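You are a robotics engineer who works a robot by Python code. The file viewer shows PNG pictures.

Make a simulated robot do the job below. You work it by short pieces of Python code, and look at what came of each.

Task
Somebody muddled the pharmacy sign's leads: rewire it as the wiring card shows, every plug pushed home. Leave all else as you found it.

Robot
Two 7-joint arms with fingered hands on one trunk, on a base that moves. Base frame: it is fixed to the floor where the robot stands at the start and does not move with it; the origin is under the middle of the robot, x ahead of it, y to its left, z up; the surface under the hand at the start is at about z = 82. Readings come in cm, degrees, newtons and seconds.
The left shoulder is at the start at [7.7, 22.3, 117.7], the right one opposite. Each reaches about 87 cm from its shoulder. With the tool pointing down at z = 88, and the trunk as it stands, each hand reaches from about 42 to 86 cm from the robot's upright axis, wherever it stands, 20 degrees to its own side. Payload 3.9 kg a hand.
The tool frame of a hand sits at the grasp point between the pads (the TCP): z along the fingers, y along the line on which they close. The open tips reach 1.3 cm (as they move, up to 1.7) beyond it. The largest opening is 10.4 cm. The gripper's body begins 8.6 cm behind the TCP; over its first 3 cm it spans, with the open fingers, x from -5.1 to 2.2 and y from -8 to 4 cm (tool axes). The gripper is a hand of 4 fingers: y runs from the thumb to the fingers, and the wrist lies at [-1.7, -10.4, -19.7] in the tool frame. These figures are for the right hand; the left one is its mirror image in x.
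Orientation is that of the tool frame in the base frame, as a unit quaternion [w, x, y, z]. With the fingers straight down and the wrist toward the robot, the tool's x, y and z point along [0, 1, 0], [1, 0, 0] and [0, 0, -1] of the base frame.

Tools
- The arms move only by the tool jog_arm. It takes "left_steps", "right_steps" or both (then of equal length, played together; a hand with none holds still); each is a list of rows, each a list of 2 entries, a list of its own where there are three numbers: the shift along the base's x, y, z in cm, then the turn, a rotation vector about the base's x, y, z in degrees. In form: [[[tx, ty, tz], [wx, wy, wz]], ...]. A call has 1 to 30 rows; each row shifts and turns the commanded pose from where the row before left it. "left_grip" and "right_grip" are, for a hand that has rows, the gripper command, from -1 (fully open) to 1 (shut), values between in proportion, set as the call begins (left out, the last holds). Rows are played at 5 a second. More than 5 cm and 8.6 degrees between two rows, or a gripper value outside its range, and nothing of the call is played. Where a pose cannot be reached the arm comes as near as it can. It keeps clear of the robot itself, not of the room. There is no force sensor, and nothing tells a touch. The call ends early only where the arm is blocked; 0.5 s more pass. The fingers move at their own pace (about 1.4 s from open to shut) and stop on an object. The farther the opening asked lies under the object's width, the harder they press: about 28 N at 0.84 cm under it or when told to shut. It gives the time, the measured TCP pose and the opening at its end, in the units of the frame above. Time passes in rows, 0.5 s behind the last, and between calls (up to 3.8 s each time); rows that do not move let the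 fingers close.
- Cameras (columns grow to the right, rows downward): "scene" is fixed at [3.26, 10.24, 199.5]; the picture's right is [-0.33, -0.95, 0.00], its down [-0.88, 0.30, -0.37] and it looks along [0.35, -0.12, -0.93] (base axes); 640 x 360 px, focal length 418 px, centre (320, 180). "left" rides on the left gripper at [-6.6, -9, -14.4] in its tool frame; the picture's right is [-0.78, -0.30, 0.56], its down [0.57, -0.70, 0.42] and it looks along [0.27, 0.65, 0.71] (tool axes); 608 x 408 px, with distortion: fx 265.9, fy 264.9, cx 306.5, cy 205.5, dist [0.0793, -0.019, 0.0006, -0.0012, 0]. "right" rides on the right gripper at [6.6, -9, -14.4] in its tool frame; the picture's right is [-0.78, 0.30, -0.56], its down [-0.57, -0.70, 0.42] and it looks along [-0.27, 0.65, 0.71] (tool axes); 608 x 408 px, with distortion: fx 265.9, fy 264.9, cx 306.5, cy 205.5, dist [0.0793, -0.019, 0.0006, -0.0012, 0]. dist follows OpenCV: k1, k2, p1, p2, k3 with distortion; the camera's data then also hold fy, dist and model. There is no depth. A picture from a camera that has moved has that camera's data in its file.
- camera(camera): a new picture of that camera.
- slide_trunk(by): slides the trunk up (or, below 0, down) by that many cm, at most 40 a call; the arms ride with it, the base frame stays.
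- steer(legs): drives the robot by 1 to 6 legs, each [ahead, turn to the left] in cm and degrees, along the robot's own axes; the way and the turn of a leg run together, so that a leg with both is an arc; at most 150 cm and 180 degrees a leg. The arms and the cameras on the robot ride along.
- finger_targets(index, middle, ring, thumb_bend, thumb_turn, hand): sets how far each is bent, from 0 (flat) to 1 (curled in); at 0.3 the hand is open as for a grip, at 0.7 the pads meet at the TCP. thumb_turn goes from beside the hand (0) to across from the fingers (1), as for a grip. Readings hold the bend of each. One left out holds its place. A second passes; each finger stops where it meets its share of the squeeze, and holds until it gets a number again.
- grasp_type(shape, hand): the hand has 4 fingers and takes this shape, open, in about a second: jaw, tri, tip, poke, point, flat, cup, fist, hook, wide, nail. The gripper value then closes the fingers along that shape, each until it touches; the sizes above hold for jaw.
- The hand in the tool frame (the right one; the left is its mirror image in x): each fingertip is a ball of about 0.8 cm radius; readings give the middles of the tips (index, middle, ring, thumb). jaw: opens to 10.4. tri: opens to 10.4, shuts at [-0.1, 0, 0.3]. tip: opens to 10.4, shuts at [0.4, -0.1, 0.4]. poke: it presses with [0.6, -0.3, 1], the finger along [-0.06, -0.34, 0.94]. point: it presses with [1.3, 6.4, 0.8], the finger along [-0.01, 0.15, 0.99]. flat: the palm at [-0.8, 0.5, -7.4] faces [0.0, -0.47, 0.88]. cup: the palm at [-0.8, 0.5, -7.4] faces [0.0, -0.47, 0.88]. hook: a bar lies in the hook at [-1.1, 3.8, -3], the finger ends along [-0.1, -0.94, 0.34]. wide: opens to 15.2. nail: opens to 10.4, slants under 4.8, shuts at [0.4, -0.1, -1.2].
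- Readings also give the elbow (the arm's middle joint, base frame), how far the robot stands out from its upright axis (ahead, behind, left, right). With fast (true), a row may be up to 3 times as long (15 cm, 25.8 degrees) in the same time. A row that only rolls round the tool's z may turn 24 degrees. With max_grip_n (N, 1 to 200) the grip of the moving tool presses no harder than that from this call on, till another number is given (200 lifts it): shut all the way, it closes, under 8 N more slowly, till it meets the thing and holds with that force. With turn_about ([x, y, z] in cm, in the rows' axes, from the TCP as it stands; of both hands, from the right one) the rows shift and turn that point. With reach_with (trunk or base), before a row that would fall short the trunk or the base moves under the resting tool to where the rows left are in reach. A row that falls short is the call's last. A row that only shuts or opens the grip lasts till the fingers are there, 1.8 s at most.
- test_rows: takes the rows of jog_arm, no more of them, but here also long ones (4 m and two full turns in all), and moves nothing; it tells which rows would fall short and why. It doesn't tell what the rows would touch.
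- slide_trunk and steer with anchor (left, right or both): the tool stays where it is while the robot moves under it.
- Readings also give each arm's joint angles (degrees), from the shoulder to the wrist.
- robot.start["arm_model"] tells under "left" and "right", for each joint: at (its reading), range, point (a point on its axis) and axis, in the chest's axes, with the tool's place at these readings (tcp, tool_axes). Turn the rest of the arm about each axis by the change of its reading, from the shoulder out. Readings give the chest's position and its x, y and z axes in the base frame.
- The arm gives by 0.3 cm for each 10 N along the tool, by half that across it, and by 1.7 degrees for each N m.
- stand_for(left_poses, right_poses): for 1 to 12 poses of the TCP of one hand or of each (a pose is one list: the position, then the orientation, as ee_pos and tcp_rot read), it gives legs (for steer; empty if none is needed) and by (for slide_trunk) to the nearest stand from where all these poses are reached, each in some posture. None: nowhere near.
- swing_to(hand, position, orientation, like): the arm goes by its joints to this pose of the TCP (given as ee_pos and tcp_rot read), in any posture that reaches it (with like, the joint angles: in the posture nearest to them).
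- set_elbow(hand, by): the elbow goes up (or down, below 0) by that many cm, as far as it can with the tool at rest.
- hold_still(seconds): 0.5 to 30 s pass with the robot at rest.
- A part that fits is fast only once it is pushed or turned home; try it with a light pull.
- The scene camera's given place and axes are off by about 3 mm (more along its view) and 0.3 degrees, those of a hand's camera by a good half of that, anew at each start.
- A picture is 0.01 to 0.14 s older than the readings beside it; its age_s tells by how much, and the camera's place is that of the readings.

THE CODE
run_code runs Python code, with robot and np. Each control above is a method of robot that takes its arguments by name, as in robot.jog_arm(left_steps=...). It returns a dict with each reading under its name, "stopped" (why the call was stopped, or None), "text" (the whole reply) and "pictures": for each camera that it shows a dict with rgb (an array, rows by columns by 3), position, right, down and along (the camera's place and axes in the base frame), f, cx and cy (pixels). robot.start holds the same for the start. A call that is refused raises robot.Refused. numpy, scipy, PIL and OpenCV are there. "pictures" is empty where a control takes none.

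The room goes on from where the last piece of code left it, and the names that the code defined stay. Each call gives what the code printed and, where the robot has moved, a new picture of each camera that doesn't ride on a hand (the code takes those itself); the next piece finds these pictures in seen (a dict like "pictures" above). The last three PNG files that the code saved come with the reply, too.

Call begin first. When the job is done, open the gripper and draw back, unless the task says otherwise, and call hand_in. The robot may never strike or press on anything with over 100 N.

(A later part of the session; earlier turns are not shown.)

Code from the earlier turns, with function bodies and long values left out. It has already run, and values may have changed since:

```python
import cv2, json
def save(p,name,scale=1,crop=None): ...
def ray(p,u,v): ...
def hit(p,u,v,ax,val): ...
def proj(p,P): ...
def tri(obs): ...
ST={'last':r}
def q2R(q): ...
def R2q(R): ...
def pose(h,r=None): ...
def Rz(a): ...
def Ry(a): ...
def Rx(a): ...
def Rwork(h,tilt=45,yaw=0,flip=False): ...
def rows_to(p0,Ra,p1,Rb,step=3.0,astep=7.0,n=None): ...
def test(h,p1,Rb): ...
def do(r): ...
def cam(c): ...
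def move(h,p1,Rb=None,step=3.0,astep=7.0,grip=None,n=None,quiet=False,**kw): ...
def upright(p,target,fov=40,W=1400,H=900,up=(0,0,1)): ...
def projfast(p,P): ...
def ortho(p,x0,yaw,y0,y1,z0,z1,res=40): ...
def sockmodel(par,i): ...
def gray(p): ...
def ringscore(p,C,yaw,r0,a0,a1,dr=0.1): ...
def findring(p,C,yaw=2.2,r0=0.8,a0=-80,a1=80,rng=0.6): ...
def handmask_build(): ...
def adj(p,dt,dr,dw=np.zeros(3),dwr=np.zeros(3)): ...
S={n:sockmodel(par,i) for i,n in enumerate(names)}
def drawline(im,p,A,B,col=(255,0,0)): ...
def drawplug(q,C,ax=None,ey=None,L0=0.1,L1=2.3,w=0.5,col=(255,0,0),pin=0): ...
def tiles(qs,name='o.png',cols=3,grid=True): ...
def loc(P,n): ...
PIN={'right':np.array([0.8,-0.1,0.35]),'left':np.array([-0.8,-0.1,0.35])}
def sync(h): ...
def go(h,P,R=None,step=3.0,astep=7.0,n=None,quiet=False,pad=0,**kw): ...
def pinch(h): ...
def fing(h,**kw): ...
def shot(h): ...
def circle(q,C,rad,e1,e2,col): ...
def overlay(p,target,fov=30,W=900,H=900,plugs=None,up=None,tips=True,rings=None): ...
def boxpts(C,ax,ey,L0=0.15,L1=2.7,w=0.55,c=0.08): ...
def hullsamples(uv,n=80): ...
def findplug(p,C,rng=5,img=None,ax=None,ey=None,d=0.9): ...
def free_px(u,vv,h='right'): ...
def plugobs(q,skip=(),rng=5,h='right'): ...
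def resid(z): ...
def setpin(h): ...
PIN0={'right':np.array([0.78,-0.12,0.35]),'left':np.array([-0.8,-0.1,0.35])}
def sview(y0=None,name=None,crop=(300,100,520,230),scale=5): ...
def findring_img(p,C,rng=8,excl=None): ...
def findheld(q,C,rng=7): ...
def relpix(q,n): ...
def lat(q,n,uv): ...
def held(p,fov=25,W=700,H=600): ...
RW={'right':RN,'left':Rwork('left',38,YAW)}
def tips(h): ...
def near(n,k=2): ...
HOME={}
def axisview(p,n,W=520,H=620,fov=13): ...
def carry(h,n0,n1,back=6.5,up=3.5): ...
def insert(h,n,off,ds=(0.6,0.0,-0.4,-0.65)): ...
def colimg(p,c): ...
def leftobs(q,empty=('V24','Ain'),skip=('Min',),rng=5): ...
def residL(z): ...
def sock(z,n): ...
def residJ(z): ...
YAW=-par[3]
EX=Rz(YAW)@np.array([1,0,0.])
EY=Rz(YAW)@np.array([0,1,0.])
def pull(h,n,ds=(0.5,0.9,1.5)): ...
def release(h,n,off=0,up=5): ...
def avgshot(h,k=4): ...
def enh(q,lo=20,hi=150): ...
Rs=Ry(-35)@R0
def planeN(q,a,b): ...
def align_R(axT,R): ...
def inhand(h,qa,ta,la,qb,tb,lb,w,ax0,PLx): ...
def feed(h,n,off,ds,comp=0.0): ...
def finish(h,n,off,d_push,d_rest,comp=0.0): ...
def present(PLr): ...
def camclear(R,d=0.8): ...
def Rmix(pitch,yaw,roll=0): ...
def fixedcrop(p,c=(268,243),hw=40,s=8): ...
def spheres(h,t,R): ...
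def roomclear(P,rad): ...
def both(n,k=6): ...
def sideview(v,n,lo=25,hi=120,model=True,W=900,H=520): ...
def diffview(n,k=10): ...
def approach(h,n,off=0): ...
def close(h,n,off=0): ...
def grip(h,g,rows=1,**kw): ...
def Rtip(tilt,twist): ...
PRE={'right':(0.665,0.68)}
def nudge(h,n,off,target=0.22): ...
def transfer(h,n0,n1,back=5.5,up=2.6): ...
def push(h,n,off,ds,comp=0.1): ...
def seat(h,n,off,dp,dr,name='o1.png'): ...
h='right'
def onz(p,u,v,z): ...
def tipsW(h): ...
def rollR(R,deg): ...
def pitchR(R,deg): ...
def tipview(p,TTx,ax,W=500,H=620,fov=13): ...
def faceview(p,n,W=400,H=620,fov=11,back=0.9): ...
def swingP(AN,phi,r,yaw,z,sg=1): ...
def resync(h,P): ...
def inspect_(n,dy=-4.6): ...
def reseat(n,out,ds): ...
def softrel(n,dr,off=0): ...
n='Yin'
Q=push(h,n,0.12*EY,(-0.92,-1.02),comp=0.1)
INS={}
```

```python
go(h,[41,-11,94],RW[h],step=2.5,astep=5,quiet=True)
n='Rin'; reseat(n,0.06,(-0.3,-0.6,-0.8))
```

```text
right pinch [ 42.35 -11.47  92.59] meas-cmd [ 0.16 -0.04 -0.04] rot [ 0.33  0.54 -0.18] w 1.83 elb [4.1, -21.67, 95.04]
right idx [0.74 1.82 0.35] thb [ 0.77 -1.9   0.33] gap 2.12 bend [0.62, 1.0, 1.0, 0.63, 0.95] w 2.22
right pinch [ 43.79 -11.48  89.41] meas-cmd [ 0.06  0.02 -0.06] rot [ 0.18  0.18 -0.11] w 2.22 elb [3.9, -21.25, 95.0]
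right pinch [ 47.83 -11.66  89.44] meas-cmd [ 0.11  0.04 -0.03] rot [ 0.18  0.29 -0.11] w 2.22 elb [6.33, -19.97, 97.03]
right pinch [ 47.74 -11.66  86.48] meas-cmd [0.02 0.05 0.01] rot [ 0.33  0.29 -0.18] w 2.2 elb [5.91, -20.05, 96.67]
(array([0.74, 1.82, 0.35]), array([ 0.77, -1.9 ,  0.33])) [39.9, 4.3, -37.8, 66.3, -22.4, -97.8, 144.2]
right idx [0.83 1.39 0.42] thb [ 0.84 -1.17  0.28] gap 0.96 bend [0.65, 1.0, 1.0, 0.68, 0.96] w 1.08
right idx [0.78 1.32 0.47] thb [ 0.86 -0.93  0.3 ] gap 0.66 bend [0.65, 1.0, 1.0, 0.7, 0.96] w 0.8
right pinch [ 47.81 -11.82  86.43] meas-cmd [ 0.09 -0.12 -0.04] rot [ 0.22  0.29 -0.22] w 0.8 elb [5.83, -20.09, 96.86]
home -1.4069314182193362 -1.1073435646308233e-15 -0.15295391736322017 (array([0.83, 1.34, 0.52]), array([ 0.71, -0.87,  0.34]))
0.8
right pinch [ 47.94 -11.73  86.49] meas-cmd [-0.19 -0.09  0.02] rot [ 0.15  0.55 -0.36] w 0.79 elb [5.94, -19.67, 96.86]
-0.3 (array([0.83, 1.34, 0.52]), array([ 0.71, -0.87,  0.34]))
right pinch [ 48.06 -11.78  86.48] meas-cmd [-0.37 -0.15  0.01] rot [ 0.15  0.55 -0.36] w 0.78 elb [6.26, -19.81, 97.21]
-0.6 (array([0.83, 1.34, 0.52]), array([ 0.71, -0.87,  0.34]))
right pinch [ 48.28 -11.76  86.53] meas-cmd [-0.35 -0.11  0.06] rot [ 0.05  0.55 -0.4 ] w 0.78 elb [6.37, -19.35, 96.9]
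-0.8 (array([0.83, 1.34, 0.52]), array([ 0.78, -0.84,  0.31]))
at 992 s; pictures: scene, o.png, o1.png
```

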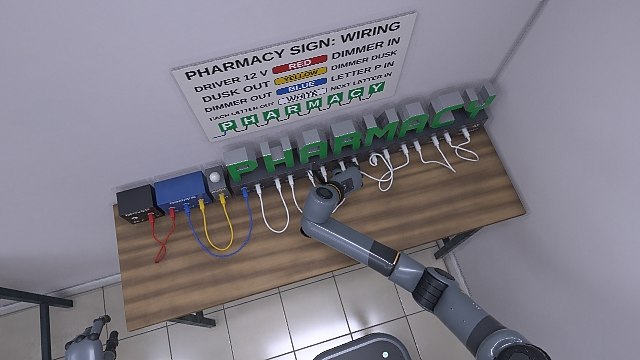

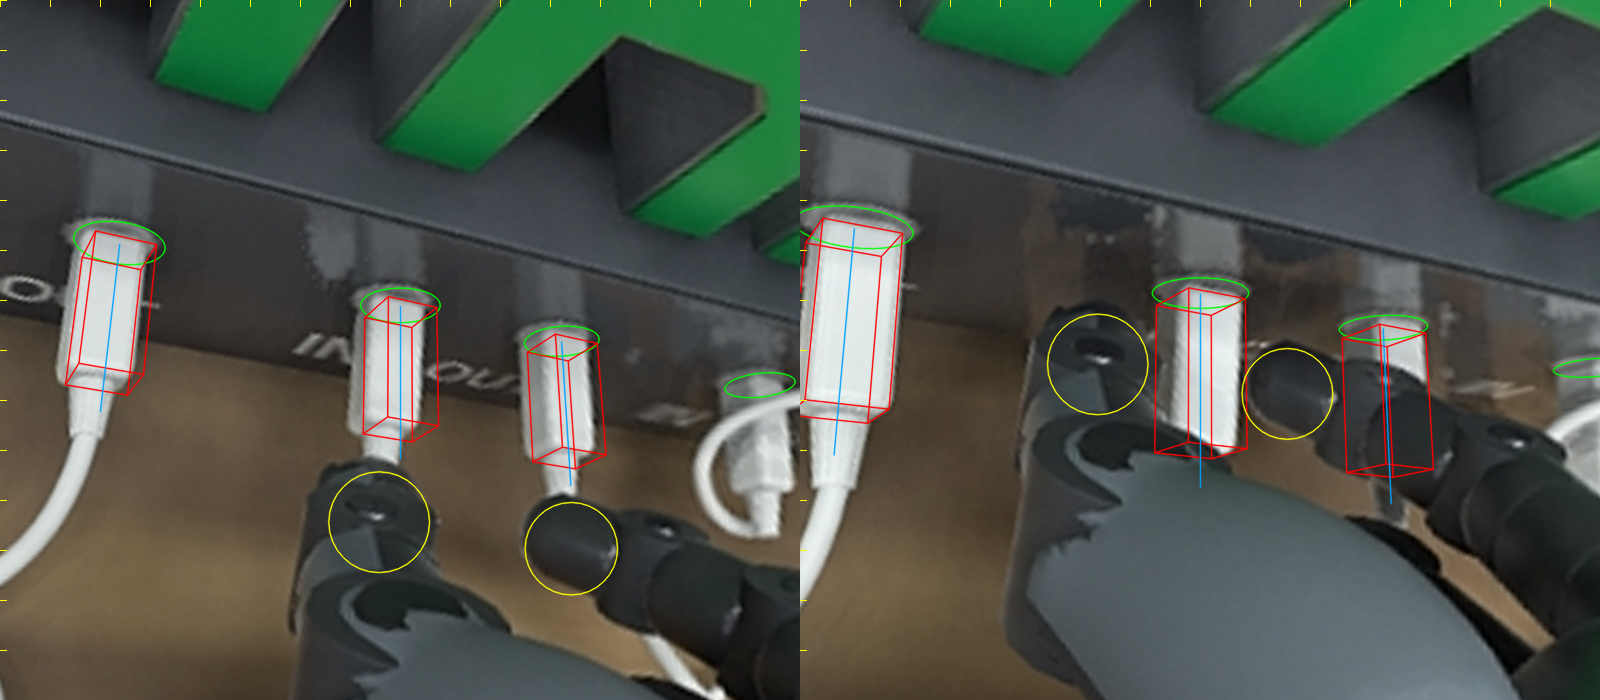

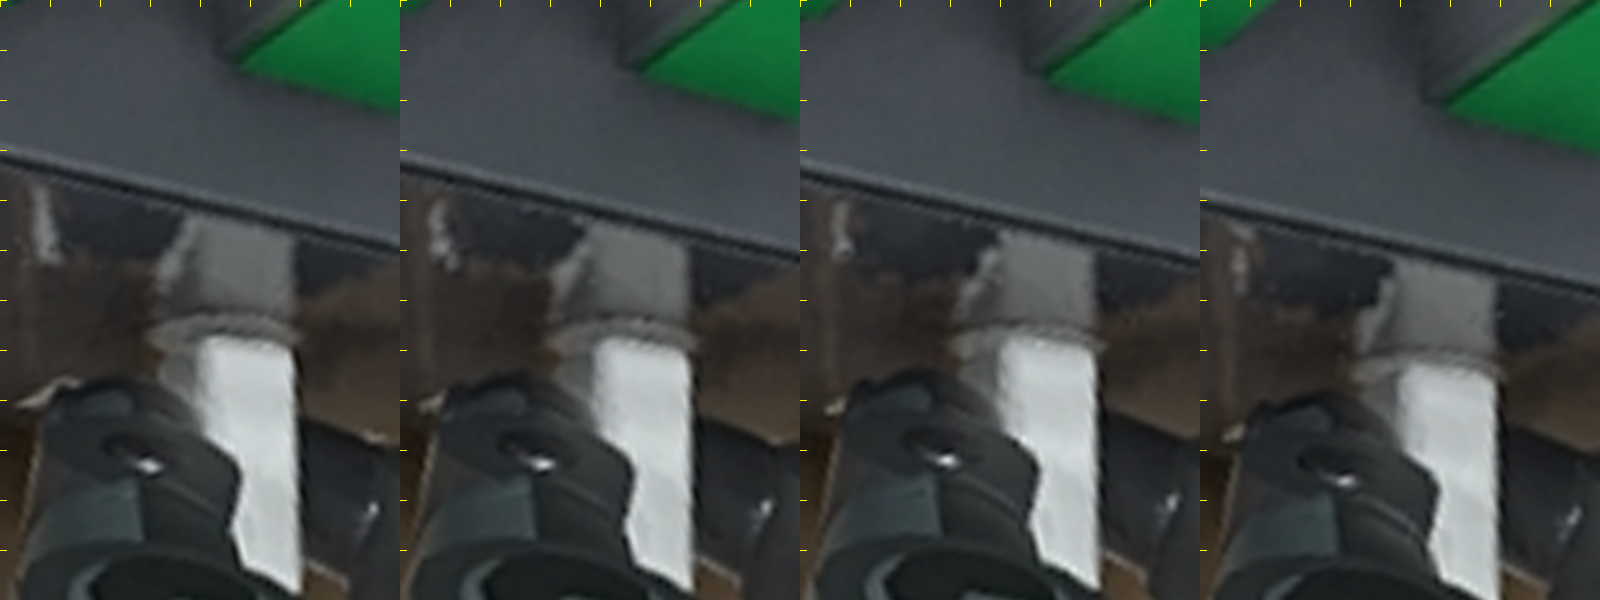

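```python
Q=push(h,n,0.1*EY,(-0.92,),comp=0.1)
softrel(n,-0.45)
INS={}
for n_ in ['Min','Rout','Rin','Aout','Ain']:
    INS[n_],ok=inspect_(n_)
    if not ok: break
tiles(list(INS.values()),cols=5)
go(h,[36,-15,97],RW[h],step=3,quiet=True); go(h,[28,-38,99],RW[h],step=3)
print(RW['left'],ST['last']['left_joint angles'])
```

```text
right pinch [ 48.28 -11.75  86.47] meas-cmd [-0.48 -0.19  0.  ] rot [ 0.05  0.55 -0.4 ] w 0.78 elb [6.48, -19.43, 97.12]
-0.92 (array([0.83, 1.34, 0.52]), array([ 0.78, -0.84,  0.31]))
right idx [0.83 1.34 0.52] thb [ 0.77 -1.15  0.44] gap 0.89 bend [0.63, 1.0, 1.0, 0.7, 0.97] w 0.96
right idx [0.81 1.69 0.45] thb [ 0.7  -2.49  0.5 ] gap 2.58 bend [0.63, 1.0, 1.0, 0.65, 0.96] w 2.72
rel lateral 0.31499999999999845
right pinch [ 28.11 -38.12  99.08] meas-cmd [ 0.11 -0.12  0.08] rot [0.18 0.18 0.25] w 2.68 elb [-10.96, -30.52, 90.08]
[[-0.79  0.05  0.61]
 [ 0.04  1.   -0.03]
 [-0.62  0.   -0.79]] [-57.3, 60.4, 50.0, 129.5, 76.8, -20.5, 2.6]
at 1009 s; pictures: scene, o.png
```

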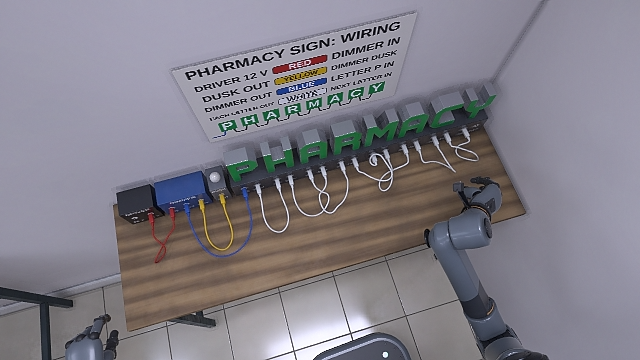

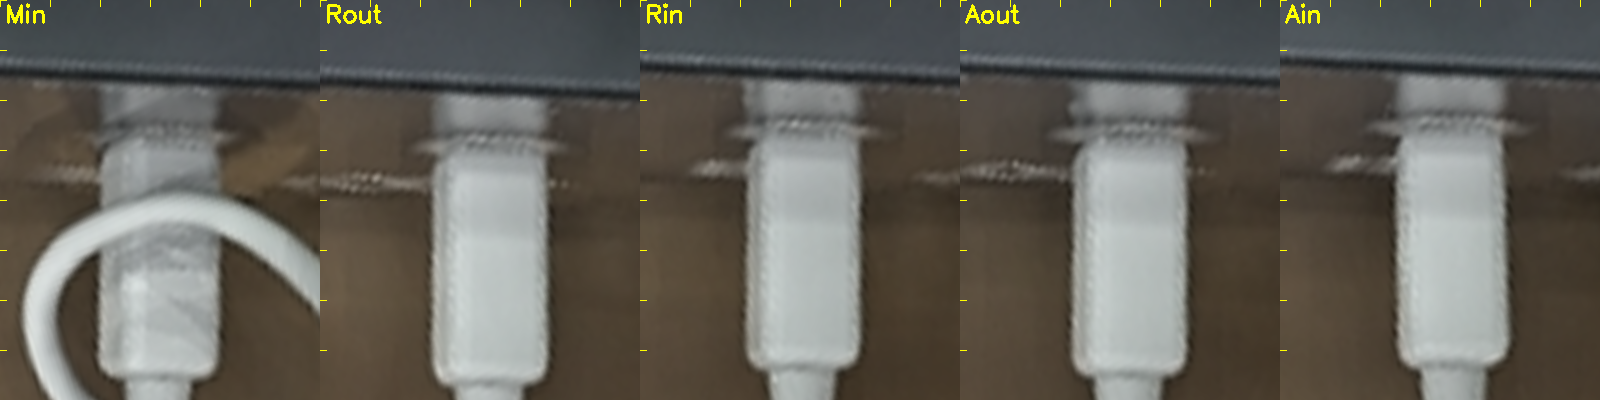

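```python
hl='left'; PIN[hl]=PIN0[hl].copy()
RVL=Rwork(hl,28,YAW)
print(test(hl,np.array([36,45,98])-RVL@PIN[hl],RVL)['text'][:200])
ok=go(hl,[36,45,98],RVL,step=3,astep=6)
def inspectL(n,dy=4.6):
    ok=go(hl,S[n]-2.1*EX+dy*EY+[0,0,4.8],RVL,step=2.5,astep=5,quiet=True)
    p=avgshot(hl,5); q=upright(p,S[n]-0.7*EX,10,320,400,up=EX); im=q['rgb'].copy()
    im=np.clip(255*(im/255.)**0.65,0,255).astype(np.uint8)
    cv2.putText(im,n,(5,22),0,0.8,(255,255,0),2); return dict(rgb=im),ok
INL={}
if ok:
    for n_ in ['V12','DimIn','DimOut','DimDusk','Dusk','Pin','Pout','Hin']:
        INL[n_],ok=inspectL(n_)
        if not ok: break
    tiles(list(INL.values()),cols=4)
```

```text
every row is in reach
left fingertips at the last pose, as now bent (base frame): [[36.3, 47.0, 97.9], [31.6, 44.6, 102.3], [29.7, 44.4, 101.8], [36.1, 43.2, 97.9]]
left pinch [35.84 45.12 97.87] meas-cmd [-0.16  0.12 -0.13] rot [ 0.28 -0.02  0.33] w 2.37 elb [-5.15, 38.0, 94.74]
at 1021 s; pictures: scene, o.png
```

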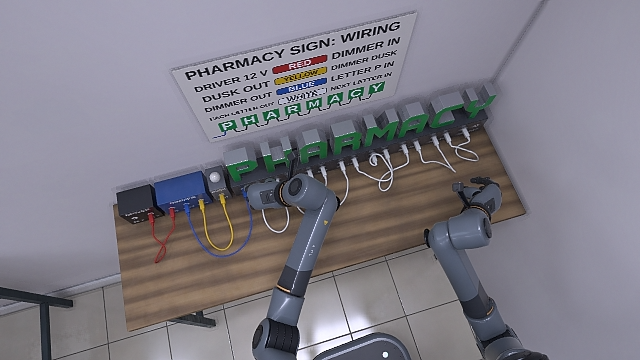

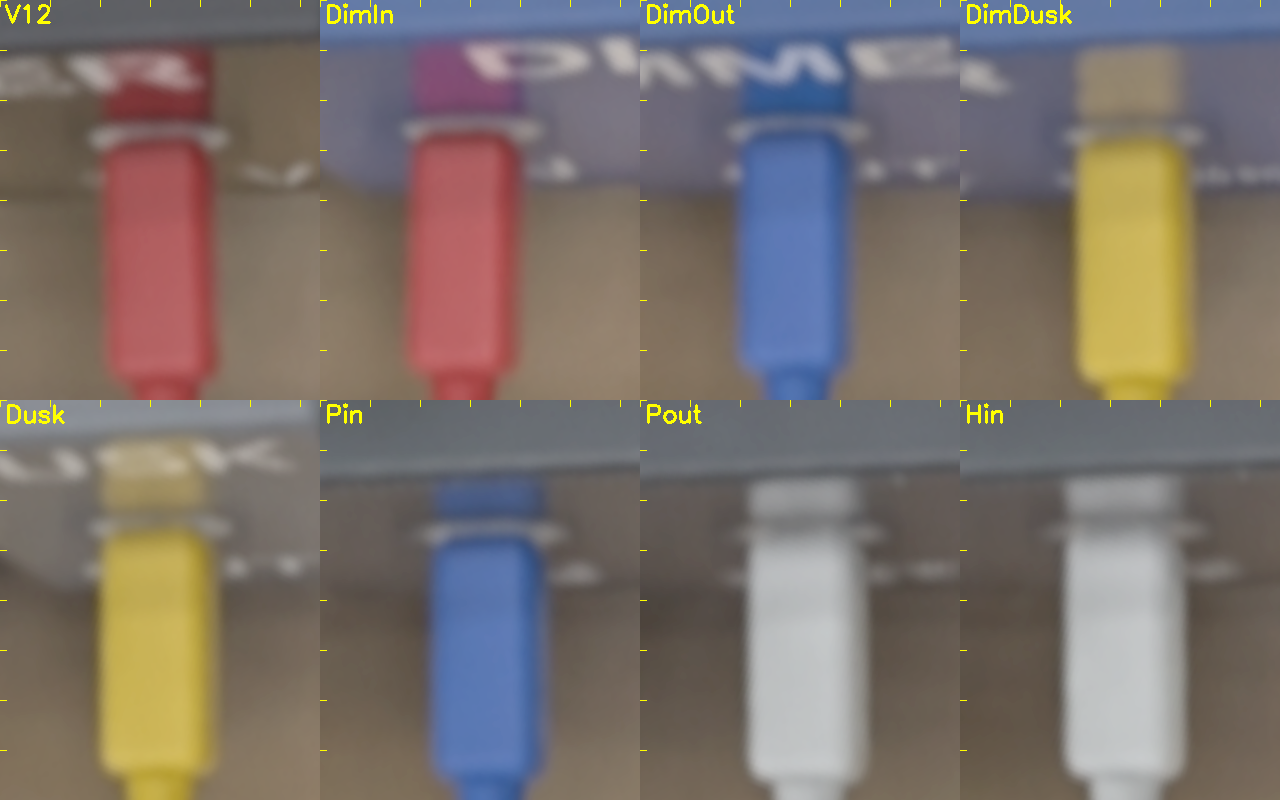

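```python
go(hl,[34,25,100],RW[hl],step=3,astep=6,quiet=True)
go(hl,[24,36,97],Rs,step=3,astep=6,quiet=True)
v=avgshot(hl,5); qa=upright(v,[51.5,37,87],55,1400,560)
go(hl,[22,44,103],Rs,step=3,quiet=True)
go(h,[24,-38,103],RW[h],step=3,quiet=True)
for hh in ('left','right'):
    do(robot.grasp_type(shape='jaw',hand=hh))
r=do(robot.jog_arm(left_steps=[[[0,0,0],[0,0,0]]]*5,right_steps=[[[0,0,0],[0,0,0]]]*5,left_grip=-1,right_grip=-1))
print(r['left_width'],r['right_width'],r['left_ee_pos'],r['right_ee_pos'])
do(robot.hold_still(seconds=3))
ims=[cam('scene')['rgb'].astype(float) for _ in range(4)]; im=np.mean(ims,0).astype(np.uint8)
save(im,'o.png',4,crop=(105,0,515,280)); save(qa,'o1.png')
```

```text
9.73 9.31 [21.86, 44.91, 103.42] [23.25, -38.14, 102.72]
at 1036 s; pictures: scene, o.png, o1.png
```

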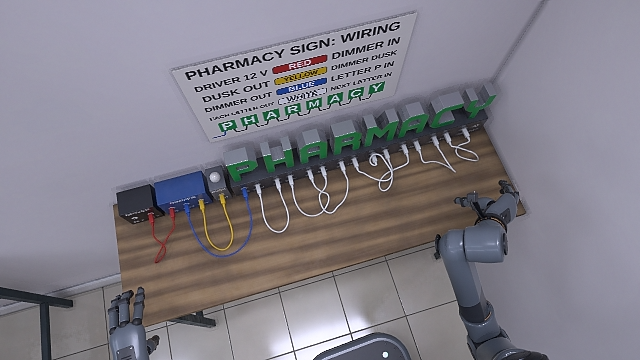

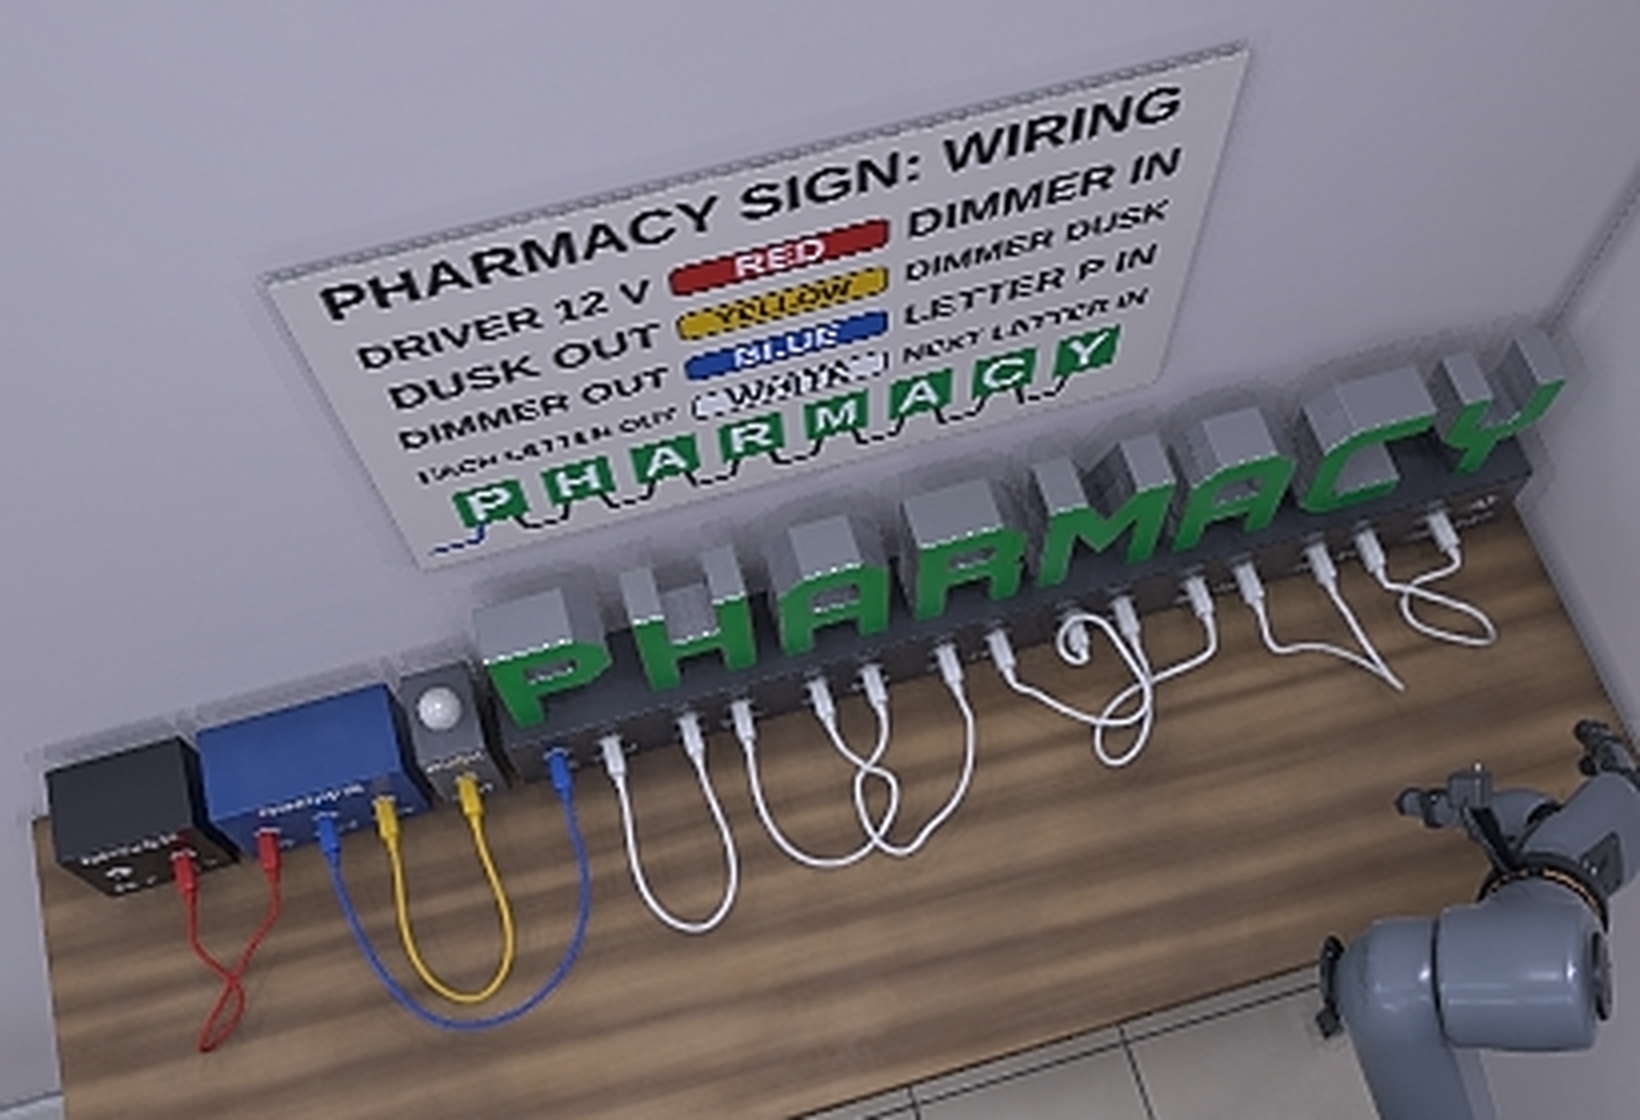

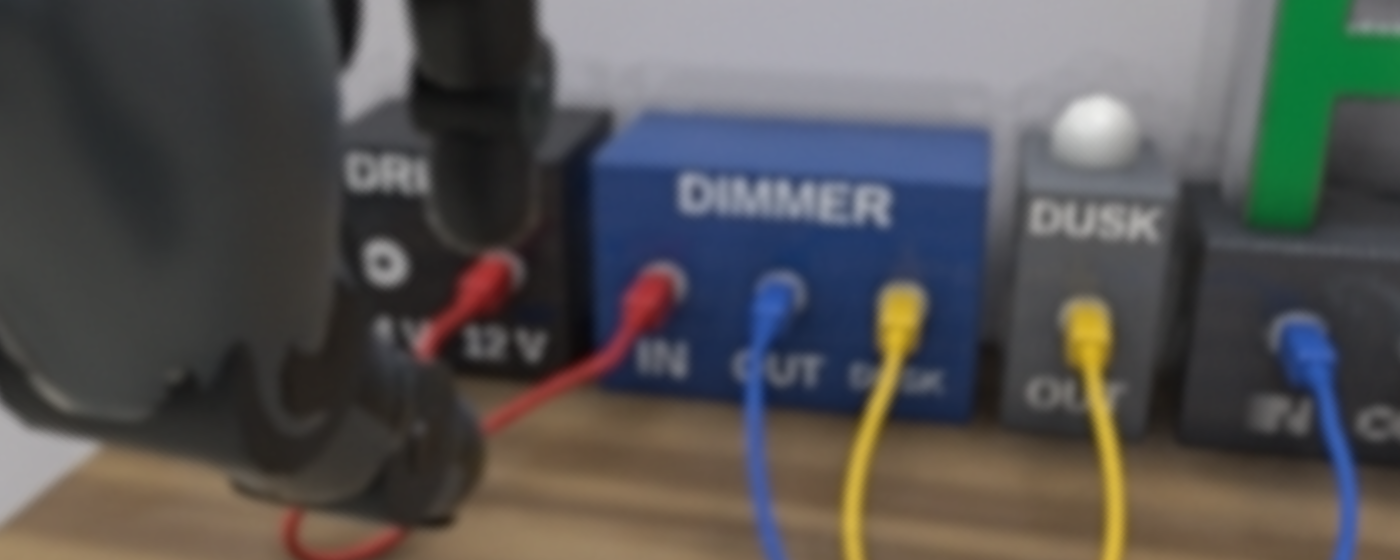

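Request:
hand_in()

```text
Handed in.
```

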